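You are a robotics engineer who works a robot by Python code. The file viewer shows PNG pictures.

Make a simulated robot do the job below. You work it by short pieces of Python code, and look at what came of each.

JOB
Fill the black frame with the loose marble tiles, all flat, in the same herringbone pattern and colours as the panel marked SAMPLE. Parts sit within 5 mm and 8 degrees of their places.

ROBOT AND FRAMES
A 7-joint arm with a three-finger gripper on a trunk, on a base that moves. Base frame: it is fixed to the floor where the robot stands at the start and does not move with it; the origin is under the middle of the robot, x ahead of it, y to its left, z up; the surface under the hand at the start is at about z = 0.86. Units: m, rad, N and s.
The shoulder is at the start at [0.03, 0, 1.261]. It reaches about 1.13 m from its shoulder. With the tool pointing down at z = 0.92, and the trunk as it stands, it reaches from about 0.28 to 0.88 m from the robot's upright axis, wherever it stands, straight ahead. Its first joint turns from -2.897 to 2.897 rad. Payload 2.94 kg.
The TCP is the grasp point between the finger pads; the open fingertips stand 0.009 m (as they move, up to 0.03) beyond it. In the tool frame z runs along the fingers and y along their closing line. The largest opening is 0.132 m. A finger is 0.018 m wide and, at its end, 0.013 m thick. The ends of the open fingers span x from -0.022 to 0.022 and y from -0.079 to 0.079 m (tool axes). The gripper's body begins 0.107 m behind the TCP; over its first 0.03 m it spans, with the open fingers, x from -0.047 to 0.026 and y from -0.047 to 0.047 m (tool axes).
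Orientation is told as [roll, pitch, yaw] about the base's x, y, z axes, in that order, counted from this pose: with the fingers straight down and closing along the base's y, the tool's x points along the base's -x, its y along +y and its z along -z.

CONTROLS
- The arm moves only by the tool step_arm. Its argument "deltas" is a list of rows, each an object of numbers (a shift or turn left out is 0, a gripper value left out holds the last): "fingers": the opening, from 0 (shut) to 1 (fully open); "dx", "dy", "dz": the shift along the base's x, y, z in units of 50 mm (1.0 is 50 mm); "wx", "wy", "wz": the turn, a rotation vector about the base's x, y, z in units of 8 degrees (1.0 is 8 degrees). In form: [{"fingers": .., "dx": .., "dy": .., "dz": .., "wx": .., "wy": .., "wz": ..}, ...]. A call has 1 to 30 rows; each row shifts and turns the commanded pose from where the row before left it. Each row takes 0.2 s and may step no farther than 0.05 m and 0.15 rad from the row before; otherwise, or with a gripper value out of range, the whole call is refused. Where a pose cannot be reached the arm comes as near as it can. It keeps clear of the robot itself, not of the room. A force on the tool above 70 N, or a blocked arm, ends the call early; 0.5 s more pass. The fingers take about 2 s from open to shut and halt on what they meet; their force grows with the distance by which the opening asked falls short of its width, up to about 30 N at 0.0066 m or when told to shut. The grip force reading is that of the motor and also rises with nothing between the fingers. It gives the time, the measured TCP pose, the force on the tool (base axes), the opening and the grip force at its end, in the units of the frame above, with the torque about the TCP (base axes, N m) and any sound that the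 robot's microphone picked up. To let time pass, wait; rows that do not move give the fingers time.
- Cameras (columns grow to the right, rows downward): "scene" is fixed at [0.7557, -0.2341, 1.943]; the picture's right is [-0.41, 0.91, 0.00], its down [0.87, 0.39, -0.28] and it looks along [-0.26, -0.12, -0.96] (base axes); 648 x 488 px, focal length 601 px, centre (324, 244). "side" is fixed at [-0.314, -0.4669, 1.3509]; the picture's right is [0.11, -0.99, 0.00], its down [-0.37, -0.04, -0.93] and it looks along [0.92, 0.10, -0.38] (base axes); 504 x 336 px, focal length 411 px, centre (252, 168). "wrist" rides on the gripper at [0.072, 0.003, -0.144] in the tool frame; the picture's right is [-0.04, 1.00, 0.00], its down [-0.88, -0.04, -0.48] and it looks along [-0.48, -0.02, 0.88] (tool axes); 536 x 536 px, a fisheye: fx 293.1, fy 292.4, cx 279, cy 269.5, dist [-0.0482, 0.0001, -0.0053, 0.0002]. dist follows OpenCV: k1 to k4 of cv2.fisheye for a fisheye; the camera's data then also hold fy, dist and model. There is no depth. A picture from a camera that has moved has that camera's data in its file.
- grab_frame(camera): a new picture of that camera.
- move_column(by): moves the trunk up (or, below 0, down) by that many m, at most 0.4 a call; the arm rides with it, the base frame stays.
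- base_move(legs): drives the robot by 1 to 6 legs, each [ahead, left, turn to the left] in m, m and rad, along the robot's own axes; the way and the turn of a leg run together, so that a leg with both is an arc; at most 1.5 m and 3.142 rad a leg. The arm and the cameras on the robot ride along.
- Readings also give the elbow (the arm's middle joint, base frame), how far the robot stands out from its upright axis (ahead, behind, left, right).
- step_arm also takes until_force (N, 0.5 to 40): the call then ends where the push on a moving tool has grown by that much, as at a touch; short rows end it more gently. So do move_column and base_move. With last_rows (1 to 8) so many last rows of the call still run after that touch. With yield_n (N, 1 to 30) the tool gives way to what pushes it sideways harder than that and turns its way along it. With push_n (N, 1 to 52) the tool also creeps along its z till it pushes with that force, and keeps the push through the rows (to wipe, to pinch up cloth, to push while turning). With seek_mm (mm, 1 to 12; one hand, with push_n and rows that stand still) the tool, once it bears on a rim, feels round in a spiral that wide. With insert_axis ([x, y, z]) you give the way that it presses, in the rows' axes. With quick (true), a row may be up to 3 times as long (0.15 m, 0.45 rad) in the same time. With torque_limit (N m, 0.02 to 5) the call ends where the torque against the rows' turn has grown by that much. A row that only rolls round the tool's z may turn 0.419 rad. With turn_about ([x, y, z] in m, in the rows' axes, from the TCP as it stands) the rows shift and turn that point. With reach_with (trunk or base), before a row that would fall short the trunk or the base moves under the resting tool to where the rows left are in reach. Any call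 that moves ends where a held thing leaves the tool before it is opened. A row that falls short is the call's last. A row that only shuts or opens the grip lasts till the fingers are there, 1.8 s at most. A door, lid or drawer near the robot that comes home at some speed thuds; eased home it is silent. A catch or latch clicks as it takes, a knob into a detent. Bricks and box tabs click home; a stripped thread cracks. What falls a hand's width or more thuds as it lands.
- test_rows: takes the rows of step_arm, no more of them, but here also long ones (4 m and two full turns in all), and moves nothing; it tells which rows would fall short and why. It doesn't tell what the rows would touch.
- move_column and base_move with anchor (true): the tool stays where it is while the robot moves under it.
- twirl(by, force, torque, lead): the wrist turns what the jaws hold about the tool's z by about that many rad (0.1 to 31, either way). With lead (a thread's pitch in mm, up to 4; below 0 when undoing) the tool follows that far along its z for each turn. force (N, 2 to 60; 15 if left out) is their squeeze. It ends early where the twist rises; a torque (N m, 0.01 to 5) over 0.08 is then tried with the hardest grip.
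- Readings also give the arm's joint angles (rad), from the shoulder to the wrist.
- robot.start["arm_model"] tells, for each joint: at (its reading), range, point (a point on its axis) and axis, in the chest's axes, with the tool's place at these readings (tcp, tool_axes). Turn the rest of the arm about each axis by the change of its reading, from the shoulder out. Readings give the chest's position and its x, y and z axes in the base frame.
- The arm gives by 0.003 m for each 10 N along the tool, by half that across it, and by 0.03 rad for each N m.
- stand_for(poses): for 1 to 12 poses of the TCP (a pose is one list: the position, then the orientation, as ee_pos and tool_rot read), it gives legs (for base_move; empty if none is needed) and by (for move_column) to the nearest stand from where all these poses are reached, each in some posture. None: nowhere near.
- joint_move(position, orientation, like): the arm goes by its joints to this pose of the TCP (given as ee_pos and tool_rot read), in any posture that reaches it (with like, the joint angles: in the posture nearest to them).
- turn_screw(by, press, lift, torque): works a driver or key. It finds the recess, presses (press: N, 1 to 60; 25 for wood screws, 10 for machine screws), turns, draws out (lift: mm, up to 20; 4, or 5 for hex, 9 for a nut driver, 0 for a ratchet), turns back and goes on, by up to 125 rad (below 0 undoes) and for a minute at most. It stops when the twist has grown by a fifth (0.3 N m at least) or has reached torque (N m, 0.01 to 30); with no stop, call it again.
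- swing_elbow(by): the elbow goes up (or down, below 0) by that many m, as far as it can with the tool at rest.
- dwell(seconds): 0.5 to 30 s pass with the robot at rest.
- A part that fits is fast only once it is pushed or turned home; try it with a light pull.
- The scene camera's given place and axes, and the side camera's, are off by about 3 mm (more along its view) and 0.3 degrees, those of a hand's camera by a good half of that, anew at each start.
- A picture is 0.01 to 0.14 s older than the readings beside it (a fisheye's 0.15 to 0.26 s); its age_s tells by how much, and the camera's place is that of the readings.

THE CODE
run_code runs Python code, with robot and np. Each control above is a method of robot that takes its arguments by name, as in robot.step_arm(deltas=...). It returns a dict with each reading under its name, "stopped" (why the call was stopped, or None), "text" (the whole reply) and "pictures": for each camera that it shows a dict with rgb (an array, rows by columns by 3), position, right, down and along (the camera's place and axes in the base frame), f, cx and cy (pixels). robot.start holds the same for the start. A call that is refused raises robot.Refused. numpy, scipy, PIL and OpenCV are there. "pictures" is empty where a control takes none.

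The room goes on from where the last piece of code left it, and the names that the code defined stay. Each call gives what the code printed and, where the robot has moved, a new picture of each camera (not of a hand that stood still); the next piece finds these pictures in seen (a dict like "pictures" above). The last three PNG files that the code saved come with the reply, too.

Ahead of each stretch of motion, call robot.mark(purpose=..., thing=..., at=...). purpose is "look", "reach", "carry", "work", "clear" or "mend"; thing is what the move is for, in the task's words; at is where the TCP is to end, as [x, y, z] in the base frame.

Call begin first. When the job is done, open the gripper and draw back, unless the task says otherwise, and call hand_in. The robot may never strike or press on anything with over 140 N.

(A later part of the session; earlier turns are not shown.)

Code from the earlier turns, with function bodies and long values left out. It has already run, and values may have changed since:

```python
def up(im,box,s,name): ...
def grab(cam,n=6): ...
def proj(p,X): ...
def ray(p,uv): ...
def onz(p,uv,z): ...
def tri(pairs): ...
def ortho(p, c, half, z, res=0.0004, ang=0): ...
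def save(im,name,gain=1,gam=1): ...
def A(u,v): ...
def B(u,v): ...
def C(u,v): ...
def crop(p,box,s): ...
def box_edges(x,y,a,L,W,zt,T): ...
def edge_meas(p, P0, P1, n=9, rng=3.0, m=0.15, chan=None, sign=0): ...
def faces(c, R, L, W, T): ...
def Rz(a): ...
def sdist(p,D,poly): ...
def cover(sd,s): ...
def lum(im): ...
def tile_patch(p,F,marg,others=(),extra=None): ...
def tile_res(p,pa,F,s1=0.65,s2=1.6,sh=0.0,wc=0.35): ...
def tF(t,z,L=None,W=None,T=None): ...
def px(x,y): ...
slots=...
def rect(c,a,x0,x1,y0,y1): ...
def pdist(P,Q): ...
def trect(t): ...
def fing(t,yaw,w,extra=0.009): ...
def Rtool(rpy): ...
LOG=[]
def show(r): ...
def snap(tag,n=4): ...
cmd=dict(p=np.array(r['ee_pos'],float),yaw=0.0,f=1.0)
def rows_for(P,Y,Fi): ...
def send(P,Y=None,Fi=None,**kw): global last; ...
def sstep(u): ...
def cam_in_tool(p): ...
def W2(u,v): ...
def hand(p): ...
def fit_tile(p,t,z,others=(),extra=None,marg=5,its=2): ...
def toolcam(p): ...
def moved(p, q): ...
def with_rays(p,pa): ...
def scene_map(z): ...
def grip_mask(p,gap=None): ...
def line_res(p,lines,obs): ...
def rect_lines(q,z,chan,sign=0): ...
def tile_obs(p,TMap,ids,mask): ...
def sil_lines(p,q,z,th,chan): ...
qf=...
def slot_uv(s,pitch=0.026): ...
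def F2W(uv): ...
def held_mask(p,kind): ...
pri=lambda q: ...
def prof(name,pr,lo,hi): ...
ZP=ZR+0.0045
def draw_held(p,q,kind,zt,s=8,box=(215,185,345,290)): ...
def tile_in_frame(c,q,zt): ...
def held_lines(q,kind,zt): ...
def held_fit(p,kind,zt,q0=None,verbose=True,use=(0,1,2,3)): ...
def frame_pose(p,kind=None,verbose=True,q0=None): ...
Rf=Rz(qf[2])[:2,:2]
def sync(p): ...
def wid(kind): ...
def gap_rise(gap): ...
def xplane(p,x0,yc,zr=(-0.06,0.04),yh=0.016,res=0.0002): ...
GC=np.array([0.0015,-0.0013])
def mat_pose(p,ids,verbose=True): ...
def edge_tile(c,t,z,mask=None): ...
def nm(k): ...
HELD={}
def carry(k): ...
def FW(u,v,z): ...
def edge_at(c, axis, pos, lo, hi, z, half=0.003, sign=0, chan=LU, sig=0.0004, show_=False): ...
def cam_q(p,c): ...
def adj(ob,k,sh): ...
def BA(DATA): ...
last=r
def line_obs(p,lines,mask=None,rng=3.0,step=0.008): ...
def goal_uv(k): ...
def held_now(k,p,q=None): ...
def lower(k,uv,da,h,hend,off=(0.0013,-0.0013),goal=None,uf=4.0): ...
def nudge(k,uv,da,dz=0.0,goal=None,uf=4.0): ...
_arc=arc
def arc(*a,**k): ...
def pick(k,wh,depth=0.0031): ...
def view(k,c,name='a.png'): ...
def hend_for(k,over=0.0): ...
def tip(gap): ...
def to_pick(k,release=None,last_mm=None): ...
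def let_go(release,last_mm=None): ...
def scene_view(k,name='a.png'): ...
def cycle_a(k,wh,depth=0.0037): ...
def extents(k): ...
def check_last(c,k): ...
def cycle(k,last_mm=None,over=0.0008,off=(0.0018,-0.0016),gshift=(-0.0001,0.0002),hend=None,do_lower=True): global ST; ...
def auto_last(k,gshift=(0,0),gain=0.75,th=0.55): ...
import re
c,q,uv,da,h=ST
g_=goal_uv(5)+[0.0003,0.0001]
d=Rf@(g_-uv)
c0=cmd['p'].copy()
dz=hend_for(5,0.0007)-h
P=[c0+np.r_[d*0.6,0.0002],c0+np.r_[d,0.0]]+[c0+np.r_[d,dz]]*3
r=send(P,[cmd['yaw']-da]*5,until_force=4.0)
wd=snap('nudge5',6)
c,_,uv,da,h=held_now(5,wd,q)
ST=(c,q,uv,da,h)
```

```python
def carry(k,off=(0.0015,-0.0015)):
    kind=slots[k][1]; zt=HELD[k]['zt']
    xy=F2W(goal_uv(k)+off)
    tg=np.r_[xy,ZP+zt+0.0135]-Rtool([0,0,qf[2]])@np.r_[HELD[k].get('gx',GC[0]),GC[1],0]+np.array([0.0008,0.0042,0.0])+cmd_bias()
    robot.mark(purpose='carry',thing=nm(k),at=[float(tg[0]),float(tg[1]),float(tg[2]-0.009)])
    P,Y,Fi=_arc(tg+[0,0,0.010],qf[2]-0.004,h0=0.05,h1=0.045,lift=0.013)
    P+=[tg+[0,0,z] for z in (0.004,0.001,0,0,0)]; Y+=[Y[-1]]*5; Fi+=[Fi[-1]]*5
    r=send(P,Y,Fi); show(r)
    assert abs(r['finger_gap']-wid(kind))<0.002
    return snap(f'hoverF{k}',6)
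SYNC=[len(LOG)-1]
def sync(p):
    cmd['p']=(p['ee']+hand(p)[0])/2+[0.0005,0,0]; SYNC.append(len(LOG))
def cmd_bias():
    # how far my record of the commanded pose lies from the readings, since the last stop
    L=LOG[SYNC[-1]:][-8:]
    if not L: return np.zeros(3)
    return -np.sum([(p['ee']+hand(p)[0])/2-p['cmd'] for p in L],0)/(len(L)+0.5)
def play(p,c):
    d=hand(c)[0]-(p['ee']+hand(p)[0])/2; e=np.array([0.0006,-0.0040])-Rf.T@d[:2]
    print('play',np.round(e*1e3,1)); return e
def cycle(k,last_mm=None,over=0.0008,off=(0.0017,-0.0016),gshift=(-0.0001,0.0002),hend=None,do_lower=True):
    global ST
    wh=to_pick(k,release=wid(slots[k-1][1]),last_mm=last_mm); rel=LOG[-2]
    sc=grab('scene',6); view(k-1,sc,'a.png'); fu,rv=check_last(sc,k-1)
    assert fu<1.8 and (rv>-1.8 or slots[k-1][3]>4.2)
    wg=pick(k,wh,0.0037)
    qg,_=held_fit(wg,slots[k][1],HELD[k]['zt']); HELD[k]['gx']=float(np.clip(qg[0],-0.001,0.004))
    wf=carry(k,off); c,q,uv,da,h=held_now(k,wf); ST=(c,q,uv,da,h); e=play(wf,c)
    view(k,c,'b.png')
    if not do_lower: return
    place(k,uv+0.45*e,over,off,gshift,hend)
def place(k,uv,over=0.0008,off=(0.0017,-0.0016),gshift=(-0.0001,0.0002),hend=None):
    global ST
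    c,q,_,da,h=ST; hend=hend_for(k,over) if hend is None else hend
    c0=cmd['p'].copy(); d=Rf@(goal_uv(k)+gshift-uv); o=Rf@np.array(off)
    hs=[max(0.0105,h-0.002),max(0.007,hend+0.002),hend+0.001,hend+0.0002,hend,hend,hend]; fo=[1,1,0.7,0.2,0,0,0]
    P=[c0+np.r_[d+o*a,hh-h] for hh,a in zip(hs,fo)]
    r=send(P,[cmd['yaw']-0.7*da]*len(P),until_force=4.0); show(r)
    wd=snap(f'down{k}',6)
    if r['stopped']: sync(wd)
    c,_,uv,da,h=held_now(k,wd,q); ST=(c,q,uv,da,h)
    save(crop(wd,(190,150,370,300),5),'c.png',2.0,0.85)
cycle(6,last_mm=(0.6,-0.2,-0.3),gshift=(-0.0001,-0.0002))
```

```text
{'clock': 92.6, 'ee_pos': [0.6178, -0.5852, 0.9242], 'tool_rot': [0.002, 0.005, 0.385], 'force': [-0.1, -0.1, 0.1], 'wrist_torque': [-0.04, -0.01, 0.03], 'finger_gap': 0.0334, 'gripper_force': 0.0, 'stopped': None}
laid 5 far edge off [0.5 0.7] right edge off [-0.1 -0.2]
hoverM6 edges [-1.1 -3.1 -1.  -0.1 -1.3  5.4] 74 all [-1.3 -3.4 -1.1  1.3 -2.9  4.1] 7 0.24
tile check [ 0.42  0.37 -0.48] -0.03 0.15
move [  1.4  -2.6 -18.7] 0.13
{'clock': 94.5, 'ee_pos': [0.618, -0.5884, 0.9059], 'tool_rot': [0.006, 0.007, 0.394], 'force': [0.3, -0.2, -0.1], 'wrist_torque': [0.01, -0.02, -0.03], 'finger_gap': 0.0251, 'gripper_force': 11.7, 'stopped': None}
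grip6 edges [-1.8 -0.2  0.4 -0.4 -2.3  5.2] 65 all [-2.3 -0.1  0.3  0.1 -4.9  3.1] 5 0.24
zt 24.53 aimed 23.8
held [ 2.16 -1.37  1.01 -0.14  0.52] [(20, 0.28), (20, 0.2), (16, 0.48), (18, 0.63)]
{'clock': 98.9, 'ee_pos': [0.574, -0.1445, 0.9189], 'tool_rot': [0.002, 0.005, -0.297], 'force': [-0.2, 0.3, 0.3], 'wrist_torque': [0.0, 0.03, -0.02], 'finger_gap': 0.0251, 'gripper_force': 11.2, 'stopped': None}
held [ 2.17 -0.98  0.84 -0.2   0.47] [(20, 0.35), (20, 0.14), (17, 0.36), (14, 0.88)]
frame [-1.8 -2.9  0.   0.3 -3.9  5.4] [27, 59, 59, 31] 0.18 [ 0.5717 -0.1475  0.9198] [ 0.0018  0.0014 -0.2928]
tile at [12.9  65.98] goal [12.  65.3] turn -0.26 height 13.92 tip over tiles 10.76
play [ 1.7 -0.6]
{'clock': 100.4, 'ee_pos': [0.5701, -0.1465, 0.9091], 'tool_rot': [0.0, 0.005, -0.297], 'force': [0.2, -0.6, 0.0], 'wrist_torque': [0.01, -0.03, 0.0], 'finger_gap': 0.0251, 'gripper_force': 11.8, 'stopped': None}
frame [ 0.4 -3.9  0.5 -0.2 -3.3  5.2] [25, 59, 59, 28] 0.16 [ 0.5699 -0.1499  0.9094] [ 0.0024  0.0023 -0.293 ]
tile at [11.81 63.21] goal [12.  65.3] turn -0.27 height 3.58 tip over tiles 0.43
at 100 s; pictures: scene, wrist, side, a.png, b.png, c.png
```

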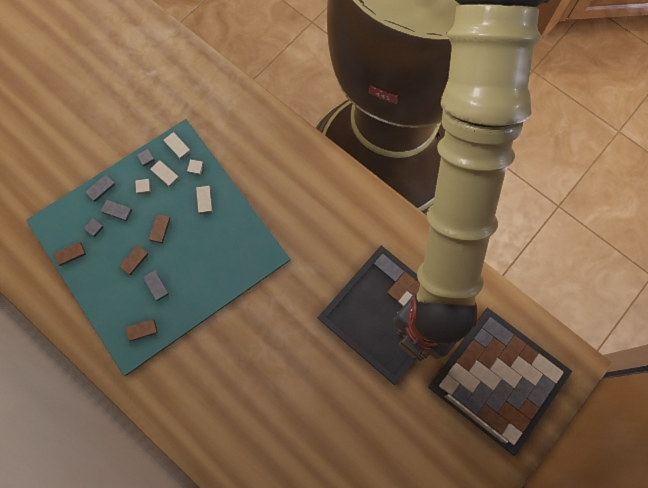

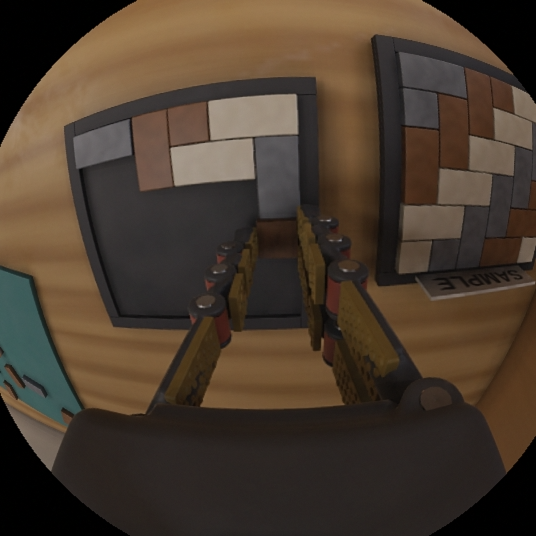

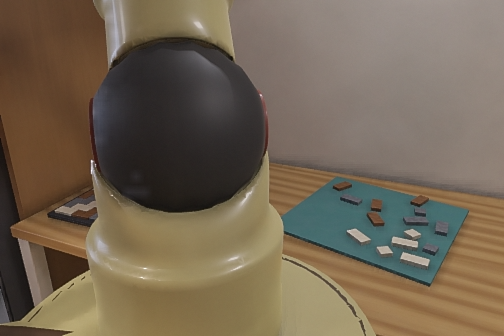

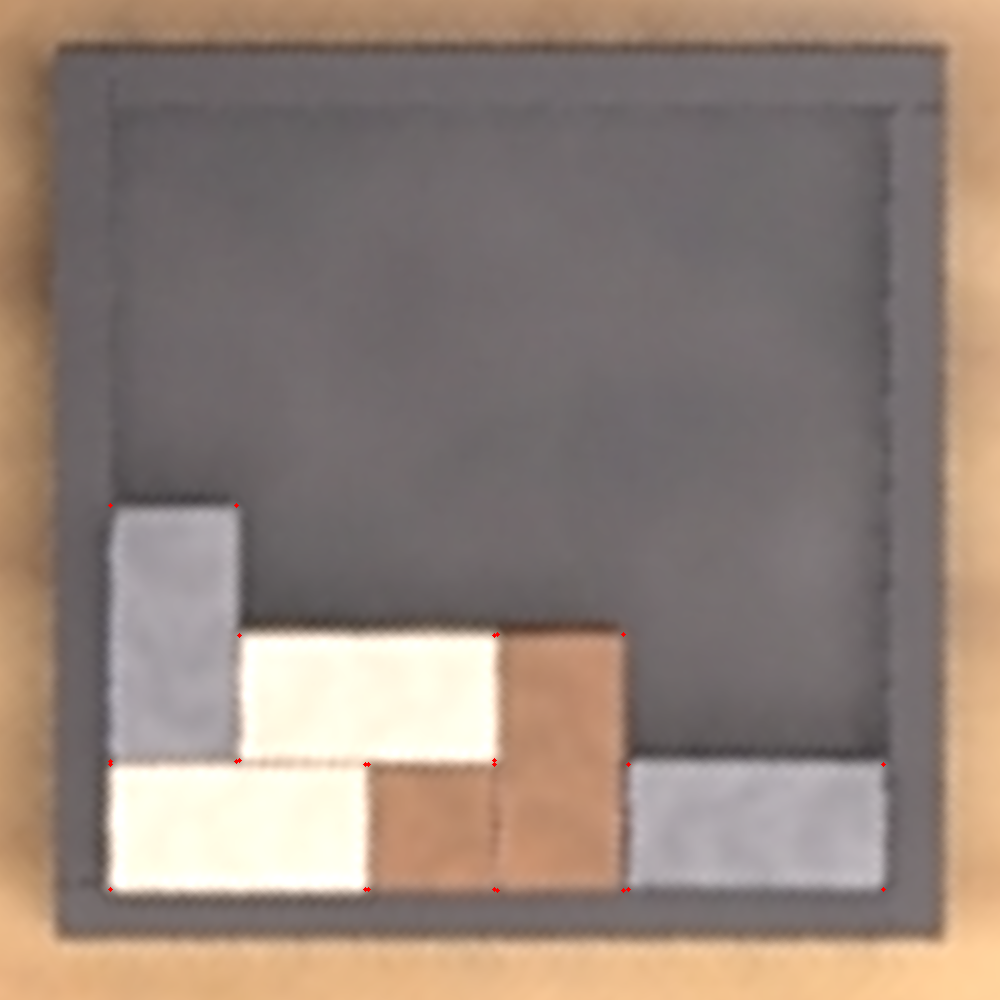

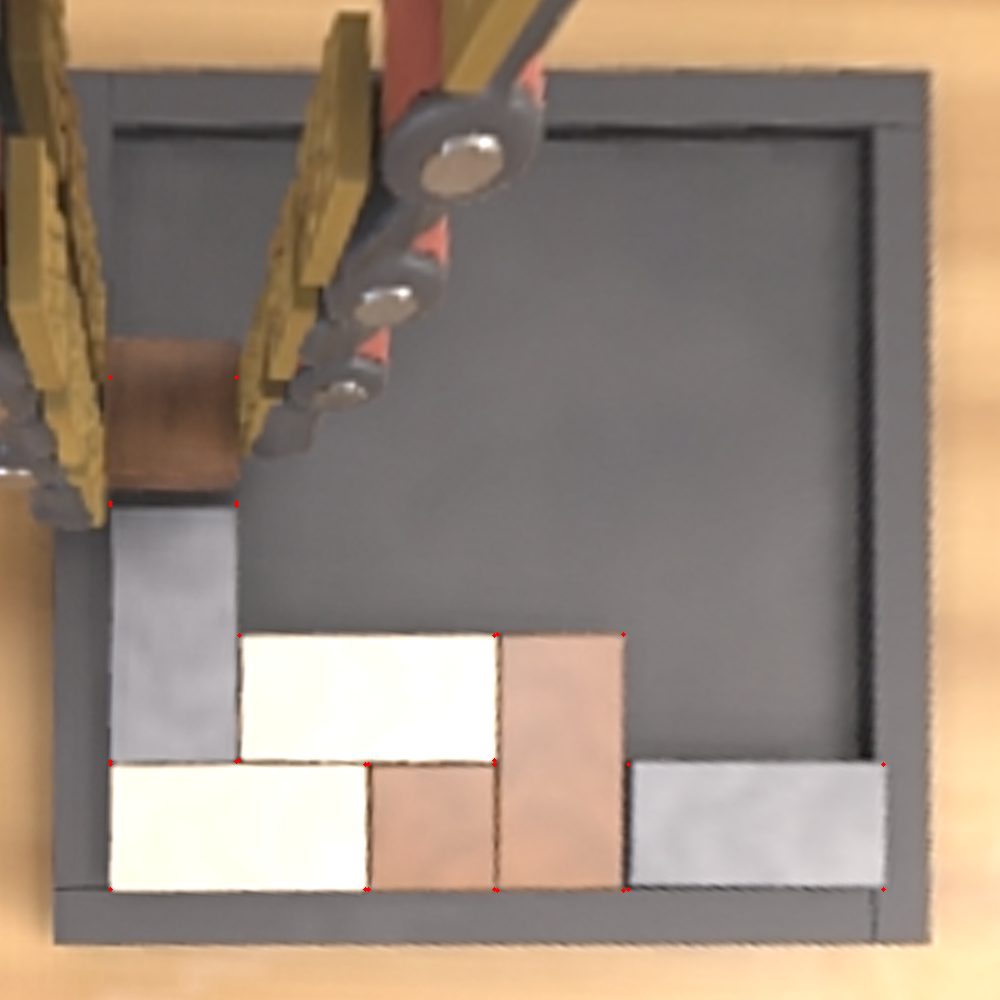

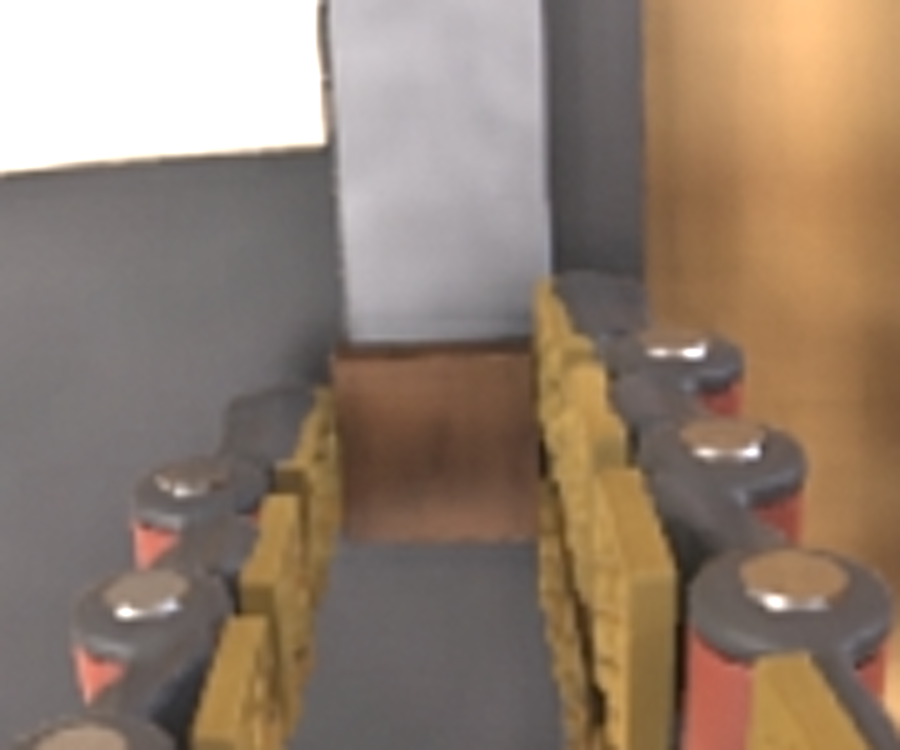

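```python
def carry(k,off=(0.002,-0.002)):
    kind=slots[k][1]; zt=HELD[k]['zt']
    xy=F2W(goal_uv(k)+off)
    tg=np.r_[xy,ZP+zt+0.0135]-Rtool([0,0,qf[2]])@np.r_[HELD[k].get('gx',GC[0]),GC[1],0]+np.array([0.0008,0.0042,0.0])+cmd_bias()
    robot.mark(purpose='carry',thing=nm(k),at=[float(tg[0]),float(tg[1]),float(tg[2]-0.009)])
    b=np.r_[Rf@np.array([0.002,-0.006]),0]
    P,Y,Fi=_arc(tg+b+[0,0,0.010],qf[2]-0.004,h0=0.05,h1=0.04,lift=0.013)
    P+=[tg+b*a+[0,0,z] for a,z in ((0.6,0.005),(0.3,0.002),(0.1,0.0005),(0,0),(0,0),(0,0))]; Y+=[Y[-1]]*6; Fi+=[Fi[-1]]*6
    r=send(P,Y,Fi); show(r)
    assert abs(r['finger_gap']-wid(kind))<0.002
    return snap(f'hoverF{k}',6)
def place(k,uv,over=0.0008,win=((0.0012,0.005),(-0.005,-0.0012)),gshift=(-0.0001,0.0002),hend=None):
    global ST
    c,q,_,da,h=ST; hend=hend_for(k,over) if hend is None else hend
    g_=goal_uv(k); e=uv-g_; ent=np.array([np.clip(e[0],*win[0]),np.clip(e[1],*win[1])])
    c0=cmd['p'].copy(); d=Rf@(g_+gshift-uv); o=Rf@(ent-gshift)
    hs=[max(0.0105,h-0.002),max(0.007,hend+0.002),hend+0.001,hend+0.0002,hend,hend,hend]; fo=[1,1,0.6,0.2,0,0,0]
    P=[c0+np.r_[d+o*a,hh-h] for hh,a in zip(hs,fo)]
    r=send(P,[cmd['yaw']-0.7*da]*len(P),until_force=4.0); show(r)
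    wd=snap(f'down{k}',6)
    if r['stopped']: sync(wd)
    c,_,uv,da,h=held_now(k,wd,q); ST=(c,q,uv,da,h)
    save(crop(wd,(190,150,370,300),5),'c.png',2.0,0.85)
def cycle(k,last_mm=None,off=(0.002,-0.002),do_lower=True,**kw):
    global ST
    wh=to_pick(k,release=wid(slots[k-1][1]),last_mm=last_mm)
    sc=grab('scene',6); view(k-1,sc,'a.png'); fu,rv=check_last(sc,k-1)
    assert (fu<1.8 or slots[k-1][2]<0.8) and (rv>-1.8 or slots[k-1][3]>4.2)
    wg=pick(k,wh,0.0037)
    qg,_=held_fit(wg,slots[k][1],HELD[k]['zt']); HELD[k]['gx']=float(np.clip(qg[0],-0.001,0.004))
    wf=carry(k,off); c,q,uv,da,h=held_now(k,wf); ST=(c,q,uv,da,h); e=play(wf,c)
    view(k,c,'b.png')
    if do_lower: place(k,uv,**kw)
cycle(7,last_mm=(0.0,1.9,0.1))
```

```text
{'clock': 106.0, 'ee_pos': [0.6644, -0.6041, 0.9248], 'tool_rot': [0.003, -0.001, 0.969], 'force': [0.5, 0.4, -0.4], 'wrist_torque': [0.0, 0.01, -0.01], 'finger_gap': 0.0341, 'gripper_force': 0.0, 'stopped': None}
laid 6 far edge off [-1.  -1.1] right edge off [-0.7 -0.8]
hoverM7 edges [-2.4 -1.  -0.9  0.4 -0.7  5.3] 73 all [-3.  -1.6 -0.7  2.4 -3.2  4.3] 5 0.24
tile check [0.52 0.44 0.14] 0.11 0.19
move [  2.5  -2.5 -20. ] 0.42
{'clock': 108.3, 'ee_pos': [0.6669, -0.6059, 0.9037], 'tool_rot': [0.001, 0.005, 0.978], 'force': [0.4, 0.3, 0.3], 'wrist_torque': [0.03, 0.0, 0.0], 'finger_gap': 0.0253, 'gripper_force': 11.7, 'stopped': None}
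grip7 edges [-0.7  1.   0.3  0.1 -1.8  5.1] 59 all [-1.2  0.6  0.5  0.5 -3.   4.1] 2 0.35
zt 23.58 aimed 23.8
held [ 1.8  -0.74  0.72 -2.18  0.81] [(20, 0.44), (20, 0.34), (16, 0.66), (18, 0.57)]
{'clock': 112.8, 'ee_pos': [0.553, -0.1665, 0.9188], 'tool_rot': [0.004, 0.002, -0.293], 'force': [0.5, -0.3, -0.4], 'wrist_torque': [0.0, -0.01, 0.0], 'finger_gap': 0.0253, 'gripper_force': 11.7, 'stopped': None}
held [ 3.03 -1.15  0.5  -0.05  0.27] [(20, 0.31), (20, 0.17), (18, 0.36), (16, 0.5)]
frame [-1.6 -3.6  0.4 -0.1 -2.8  5.5] [31, 59, 59, 18] 0.14 [ 0.5518 -0.1693  0.9196] [ 0.0025 -0.0015 -0.2898]
tile at [-0.67 39.27] goal [-0.9 39.5] turn 0.02 height 14.45 tip over tiles 10.59
play [ 1.  -0.5]
{'clock': 114.3, 'ee_pos': [0.5522, -0.1668, 0.909], 'tool_rot': [0.002, 0.002, -0.293], 'force': [-0.7, -0.3, -0.9], 'wrist_torque': [0.01, -0.01, -0.01], 'finger_gap': 0.0253, 'gripper_force': 11.6, 'stopped': None}
frame [-1.2 -4.9  0.7 -0.2 -1.6  4.6] [31, 59, 59, 16] 0.12 [ 0.5517 -0.1704  0.9096] [ 0.0016 -0.0008 -0.2897]
tile at [-0.43 38.21] goal [-0.9 39.5] turn 0.02 height 4.44 tip over tiles 0.58
at 114 s; pictures: scene, wrist, side, a.png, b.png, c.png
```

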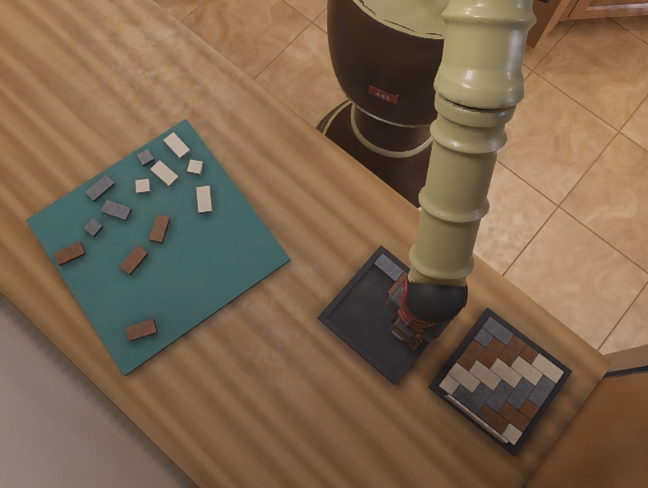

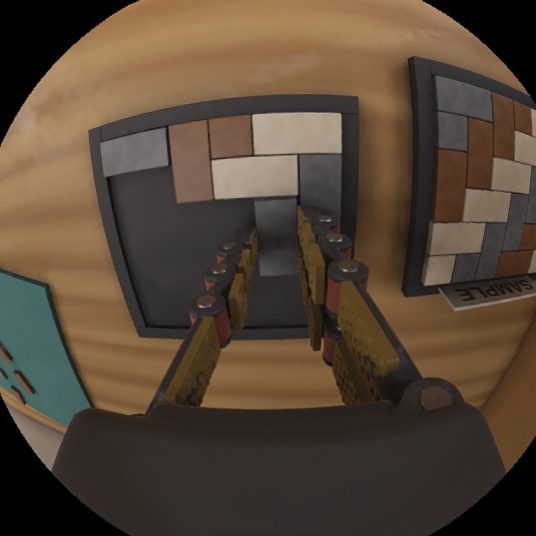

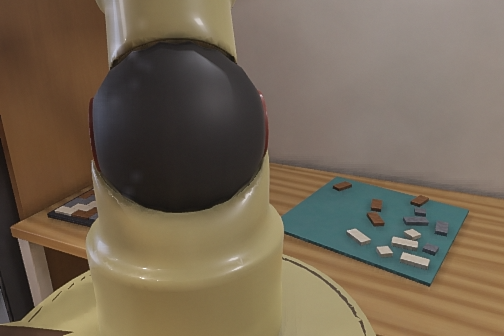

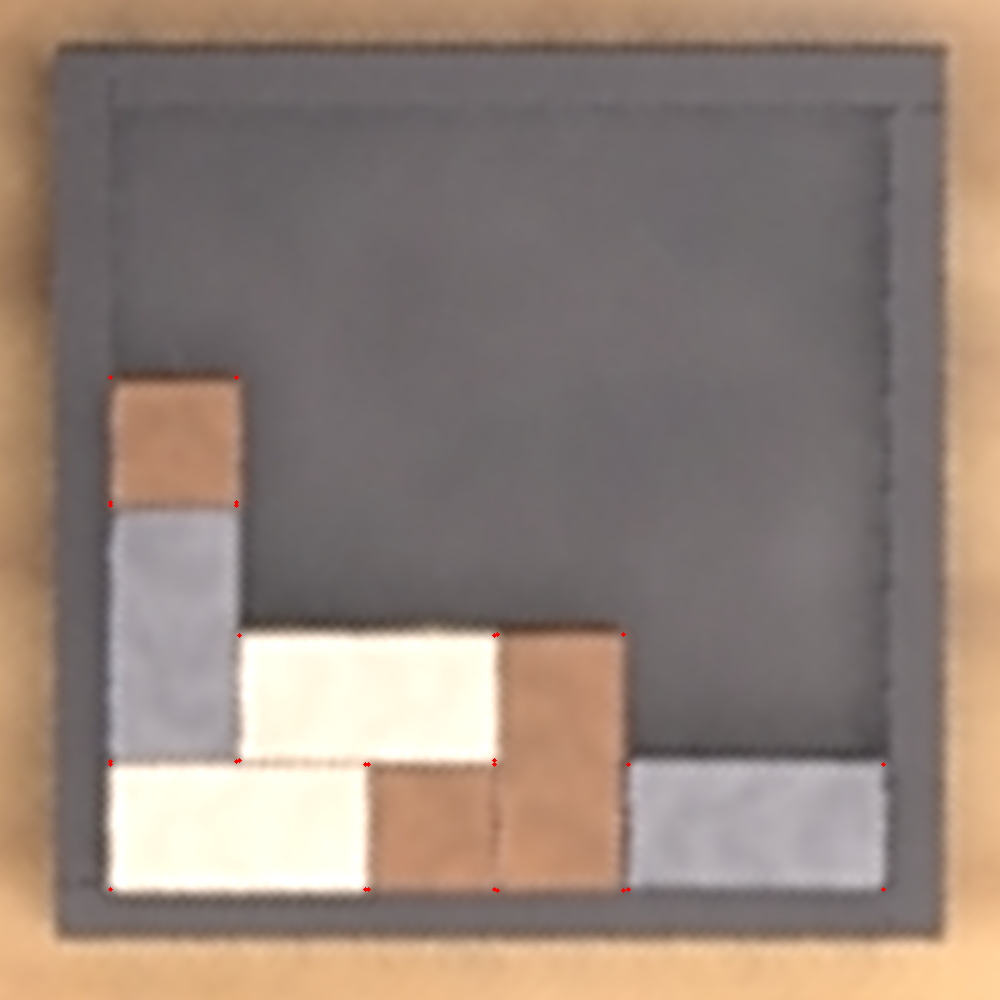

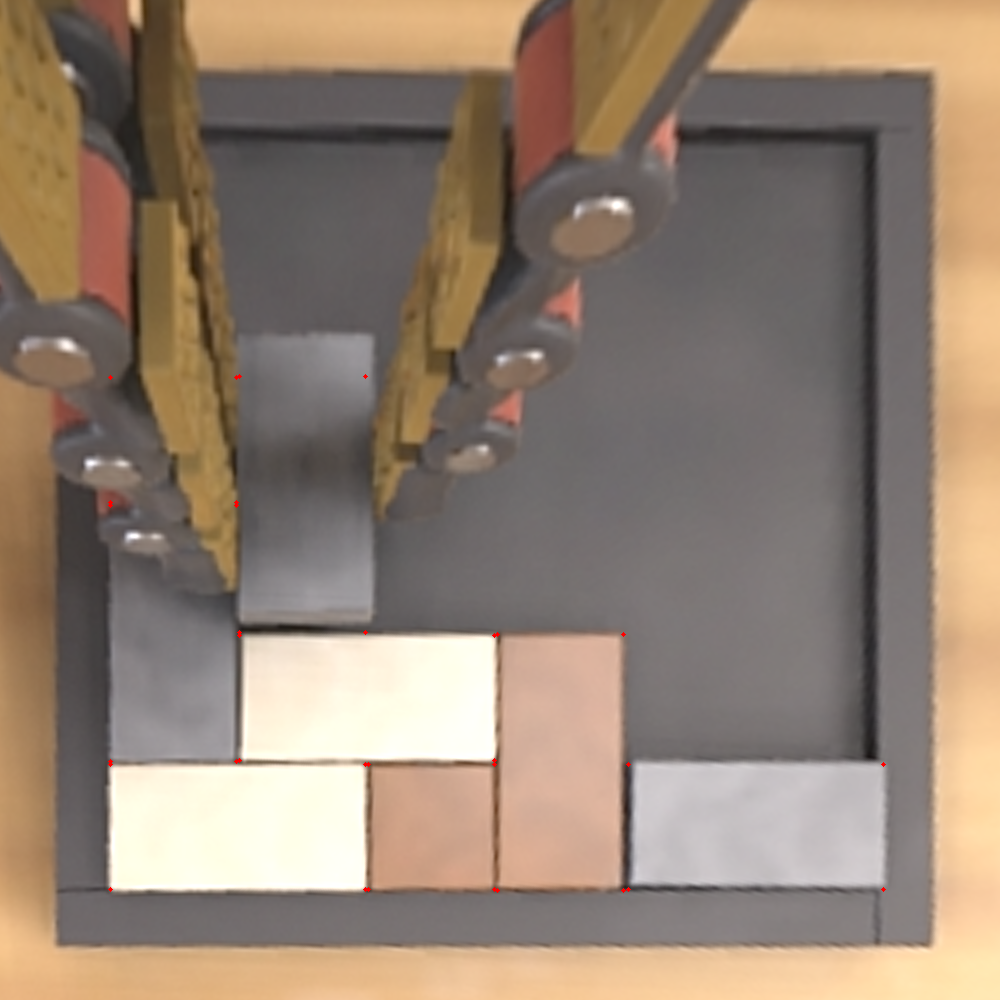

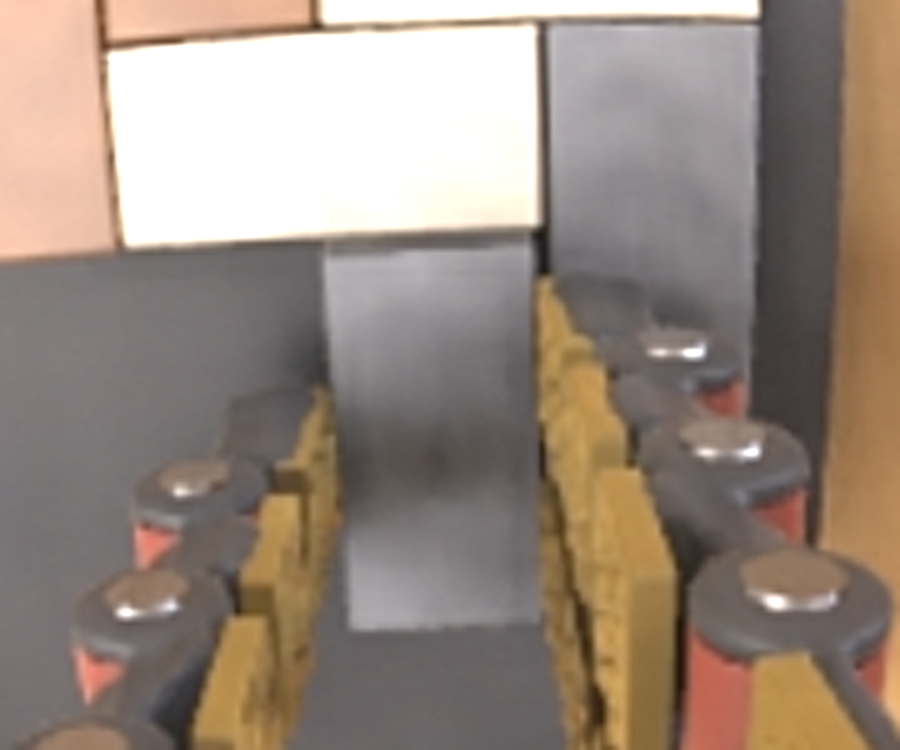

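```python
DRIFT=np.array([0.0005,-0.0012])
def cycle(k,last_mm=None,off=(0.002,-0.0025),do_lower=True,**kw):
    global ST
    wh=to_pick(k,release=wid(slots[k-1][1]),last_mm=last_mm)
    sc=grab('scene',6); view(k-1,sc,'a.png'); fu,rv=check_last(sc,k-1)
    assert (fu<1.8 or slots[k-1][2]<0.8) and (rv>-1.8 or slots[k-1][3]>4.2)
    wg=pick(k,wh,0.0037)
    qg,_=held_fit(wg,slots[k][1],HELD[k]['zt']); HELD[k]['gx']=float(np.clip(qg[0],-0.001,0.004))
    wf=carry(k,off); c,q,uv,da,h=held_now(k,wf); ST=(c,q,uv,da,h); e=play(wf,c)
    view(k,c,'b.png')
    if do_lower: place(k,uv+DRIFT,**kw)
cycle(8,last_mm=(-0.4,1.3,0.0),win=((0.0015,0.005),(-0.005,-0.002)))
```

```text
{'clock': 119.4, 'ee_pos': [0.483, -0.6025, 0.9226], 'tool_rot': [0.004, 0.0, -1.012], 'force': [-0.4, -0.8, 0.1], 'wrist_torque': [-0.02, 0.03, 0.01], 'finger_gap': 0.0603, 'gripper_force': 0.1, 'stopped': None}
laid 7 far edge off [-0.1 -0.1] right edge off [-0.3 -0.5]
hoverM8 edges [ 0.2 -6.   0.4 -0.1  0.1  5.8] 106 all [-0.  -6.1  0.4  0.1 -0.7  5.6] 3 0.2
tile check [ 0.61 -0.3  -0.03] 0.36 0.17
move [ -0.3   0.1 -19.2] -0.03
{'clock': 121.6, 'ee_pos': [0.4816, -0.6026, 0.9051], 'tool_rot': [0.004, 0.003, -1.01], 'force': [-1.0, -0.9, 2.5], 'wrist_torque': [-0.01, 0.01, 0.01], 'finger_gap': 0.0514, 'gripper_force': 11.2, 'stopped': None}
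grip8 edges [ 0.1 -3.6  0.1  0.   0.9  3.6] 103 all [-0.  -3.7  0.1  0.4  0.5  3.5] 2 0.06
zt 24.1 aimed 24.1
held [-0.08 -1.29  0.21 -0.07 -0.32] [(20, 0.23), (20, 0.16), (20, 0.4), (20, 0.15)]
{'clock': 125.9, 'ee_pos': [0.5278, -0.2012, 0.9191], 'tool_rot': [0.002, 0.004, -0.304], 'force': [0.6, 0.2, -0.1], 'wrist_torque': [0.0, -0.04, 0.03], 'finger_gap': 0.0514, 'gripper_force': 11.7, 'stopped': None}
held [-0.04 -1.19  0.2  -0.02 -0.45] [(20, 0.22), (20, 0.19), (20, 0.29), (20, 0.12)]
frame [-0.5 -1.7 -0.1 -0.3 -3.7  4.9] [32, 59, 38, 31] 0.14 [ 0.5271 -0.2025  0.9195] [ 4.300e-03 -2.000e-04 -2.988e-01]
tile at [-11.74   0.39] goal [-13.8   0.8] turn -0.41 height 13.88 tip over tiles 10.19
play [ 0.8 -2.4]
{'clock': 127.5, 'ee_pos': [0.5255, -0.1978, 0.9103], 'tool_rot': [0.004, 0.002, -0.295], 'force': [-0.5, 0.3, -1.2], 'wrist_torque': [0.0, -0.01, -0.04], 'finger_gap': 0.0514, 'gripper_force': 11.6, 'stopped': None}
frame [ 1.6 -3.8  1.  -0.3 -5.4  7.3] [31, 59, 37, 31] 0.15 [ 0.5246 -0.2024  0.9102] [ 0.003   0.001  -0.2907]
tile at [-14.2   -0.27] goal [-13.8   0.8] turn 0.06 height 4.61 tip over tiles 0.92
at 128 s; pictures: scene, wrist, side, a.png, b.png, c.png
```

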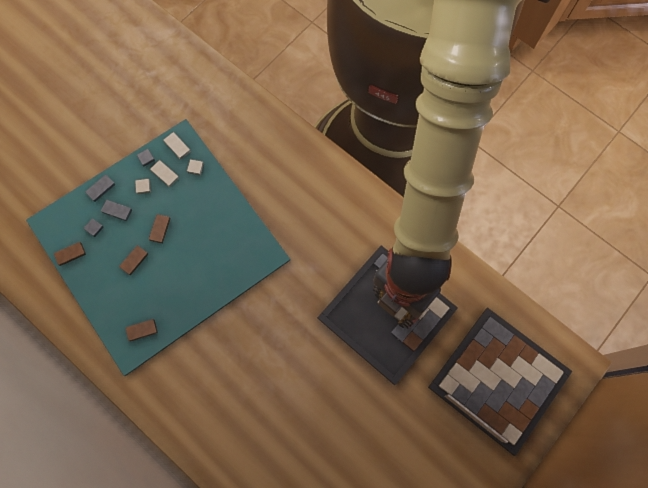

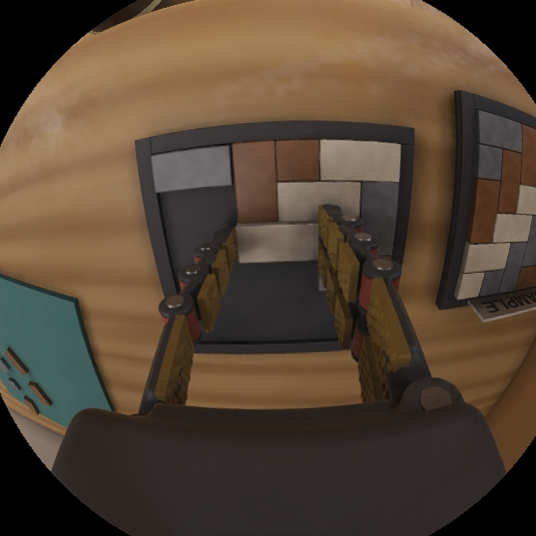

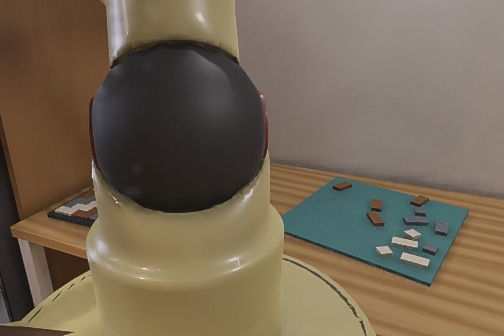

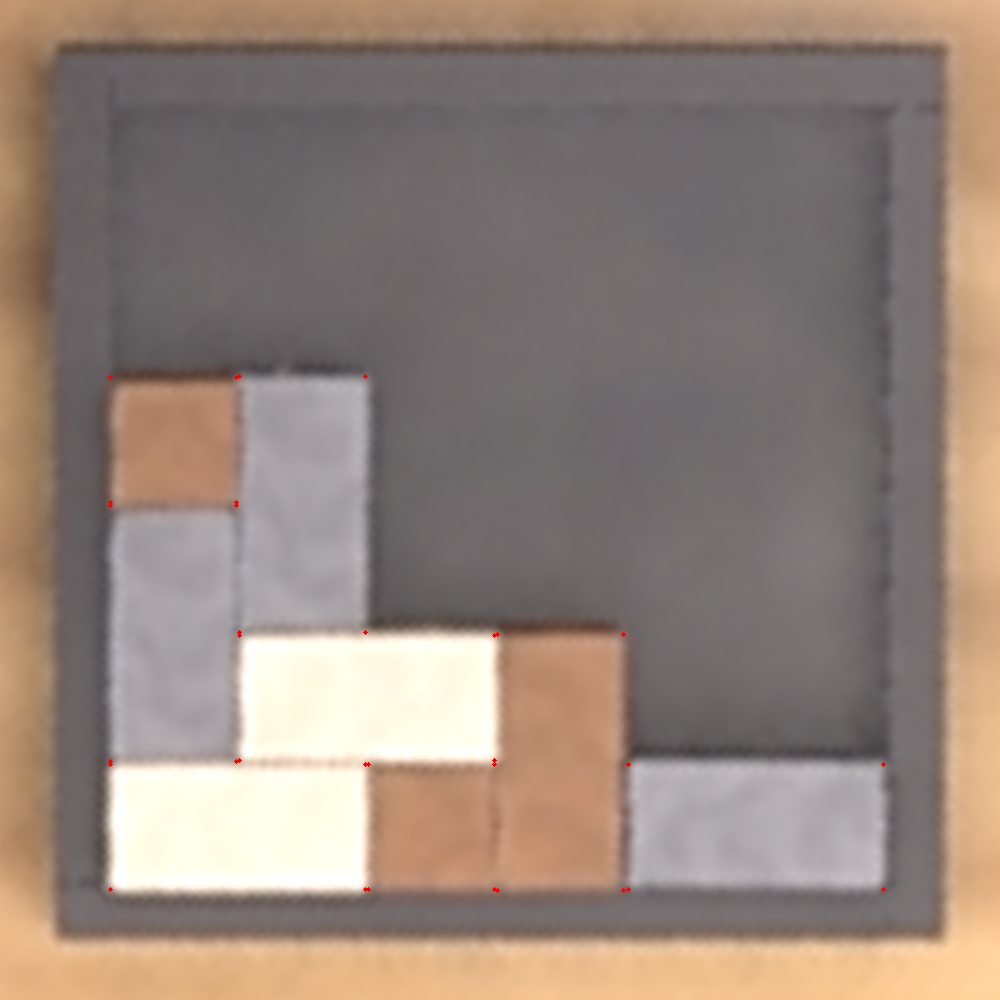

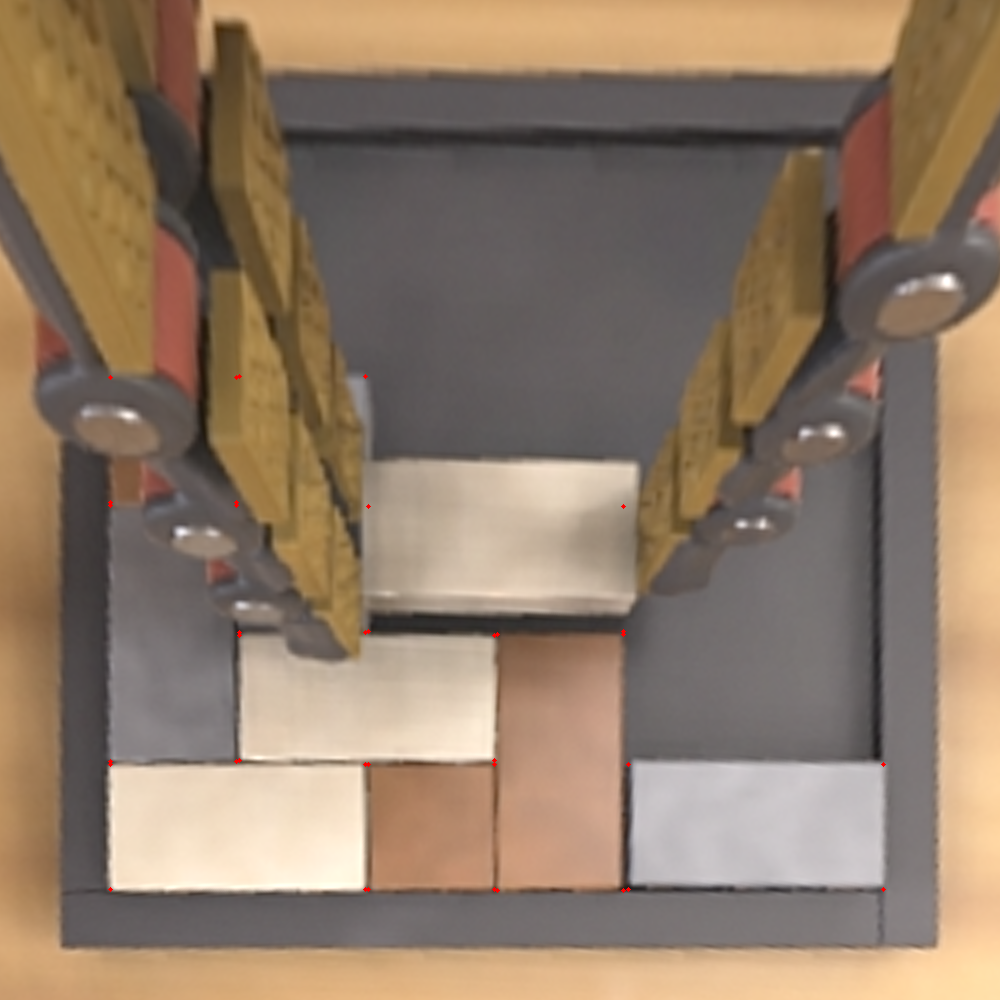

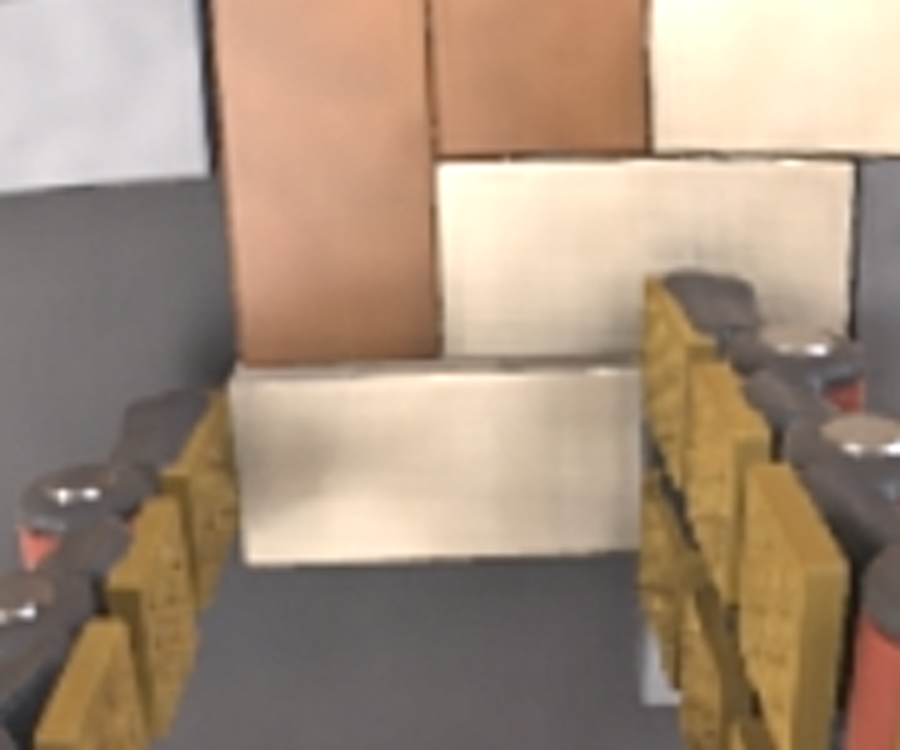

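```python
def cycle(k,last_mm=None,off=(0.002,-0.002),do_lower=True,**kw):
    global ST,last
    wh=to_pick(k,release=wid(slots[k-1][1]),last_mm=last_mm)
    sc=grab('scene',6); view(k-1,sc,'a.png'); fu,rv=check_last(sc,k-1)
    assert (fu<1.8 or slots[k-1][2]<0.8) and (rv>-1.8 or slots[k-1][3]>4.2)
    wg=pick(k,wh,0.0037)
    qg,_=held_fit(wg,slots[k][1],HELD[k]['zt']); HELD[k]['gx']=float(np.clip(qg[0],-0.001,0.004))
    wf=carry(k,off); c,q,uv,da,h=held_now(k,wf); e=play(wf,c)
    last=robot.dwell(seconds=0.5); wf=snap(f'hoverF{k}b',6); c,_,uv,da,h=held_now(k,wf,q); e=play(wf,c)
    ST=(c,q,uv,da,h); view(k,c,'b.png')
    if do_lower: place(k,uv+[0.0002,-0.0004]+0.5*e,**kw)
cycle(9,last_mm=(0.0,1.0,-0.2),win=((0.0018,0.005),(-0.005,-0.002)))
```

```text
{'clock': 133.4, 'ee_pos': [0.6792, -0.7796, 0.9252], 'tool_rot': [0.0, 0.006, -0.689], 'force': [0.3, 0.0, 0.4], 'wrist_torque': [-0.04, 0.02, 0.0], 'finger_gap': 0.0337, 'gripper_force': 0.1, 'stopped': None}
laid 8 far edge off [-0.2 -0.2] right edge off [0. 0.]
hoverM9 edges [ 0.4 -2.  -1.4 -0.4  0.   5.2] 61 all [ 0.2 -2.2 -1.7 -0.2 -1.1  5.5] 6 0.19
tile check [ 0.51 -0.24 -0.18] -0.07 0.42
move [  0.4  -3.1 -18.3] -0.36
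{'clock': 135.8, 'ee_pos': [0.6802, -0.7817, 0.9042], 'tool_rot': [0.002, 0.005, -0.697], 'force': [-0.3, 0.6, 0.6], 'wrist_torque': [0.01, -0.04, 0.0], 'finger_gap': 0.0249, 'gripper_force': 11.8, 'stopped': None}
grip9 edges [ 0.  -2.1 -1.3 -0.7  0.1  6.8] 51 all [ 0.  -2.1 -1.5 -2.2  0.3  5.5] 4 0.16
zt 23.72 aimed 23.8
held [ 1.36 -1.15  0.21 -0.55  0.37] [(20, 0.3), (20, 0.19), (16, 0.71), (18, 0.48)]
{'clock': 140.8, 'ee_pos': [0.5055, -0.2324, 0.9186], 'tool_rot': [0.002, 0.0, -0.296], 'force': [0.7, 0.0, -0.4], 'wrist_torque': [-0.01, -0.01, -0.02], 'finger_gap': 0.0249, 'gripper_force': 11.6, 'stopped': None}
held [ 1.42 -1.01  0.17 -0.44  0.12] [(20, 0.22), (20, 0.18), (19, 0.5), (16, 0.59)]
frame [ 0.1 -3.   0.5 -1.  -2.1  4.8] [49, 59, 27, 16] 0.16 [ 0.5044 -0.2352  0.9198] [-0.0013 -0.0026 -0.2907]
tile at [-25.42 -37.51] goal [-26.7 -37.9] turn 0.07 height 14.58 tip over tiles 10.82
play [ 0.2 -1.1]
frame [ 0.6 -4.7  0.1 -0.4 -1.   4.9] [50, 59, 27, 15] 0.15 [ 0.5048 -0.2367  0.9195] [-0.0017 -0.0018 -0.2909]
tile at [-24.64 -38.82] goal [-26.7 -37.9] turn 0.05 height 14.26 tip over tiles 10.5
play [-0.7  0.4]
{'clock': 142.9, 'ee_pos': [0.5028, -0.2322, 0.9097], 'tool_rot': [0.002, 0.0, -0.296], 'force': [-0.6, 0.3, -0.6], 'wrist_torque': [-0.02, 0.0, -0.03], 'finger_gap': 0.0249, 'gripper_force': 12.1, 'stopped': None}
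frame [ 1.  -4.4  0.  -3.3 -2.5  4.8] [48, 59, 26, 17] 0.2 [ 0.5028 -0.2351  0.9094] [-0.0018 -0.0031 -0.2908]
tile at [-26.95 -37.91] goal [-26.7 -37.9] turn 0.06 height 4.17 tip over tiles 0.41
at 143 s; pictures: scene, wrist, side, a.png, b.png, c.png
```

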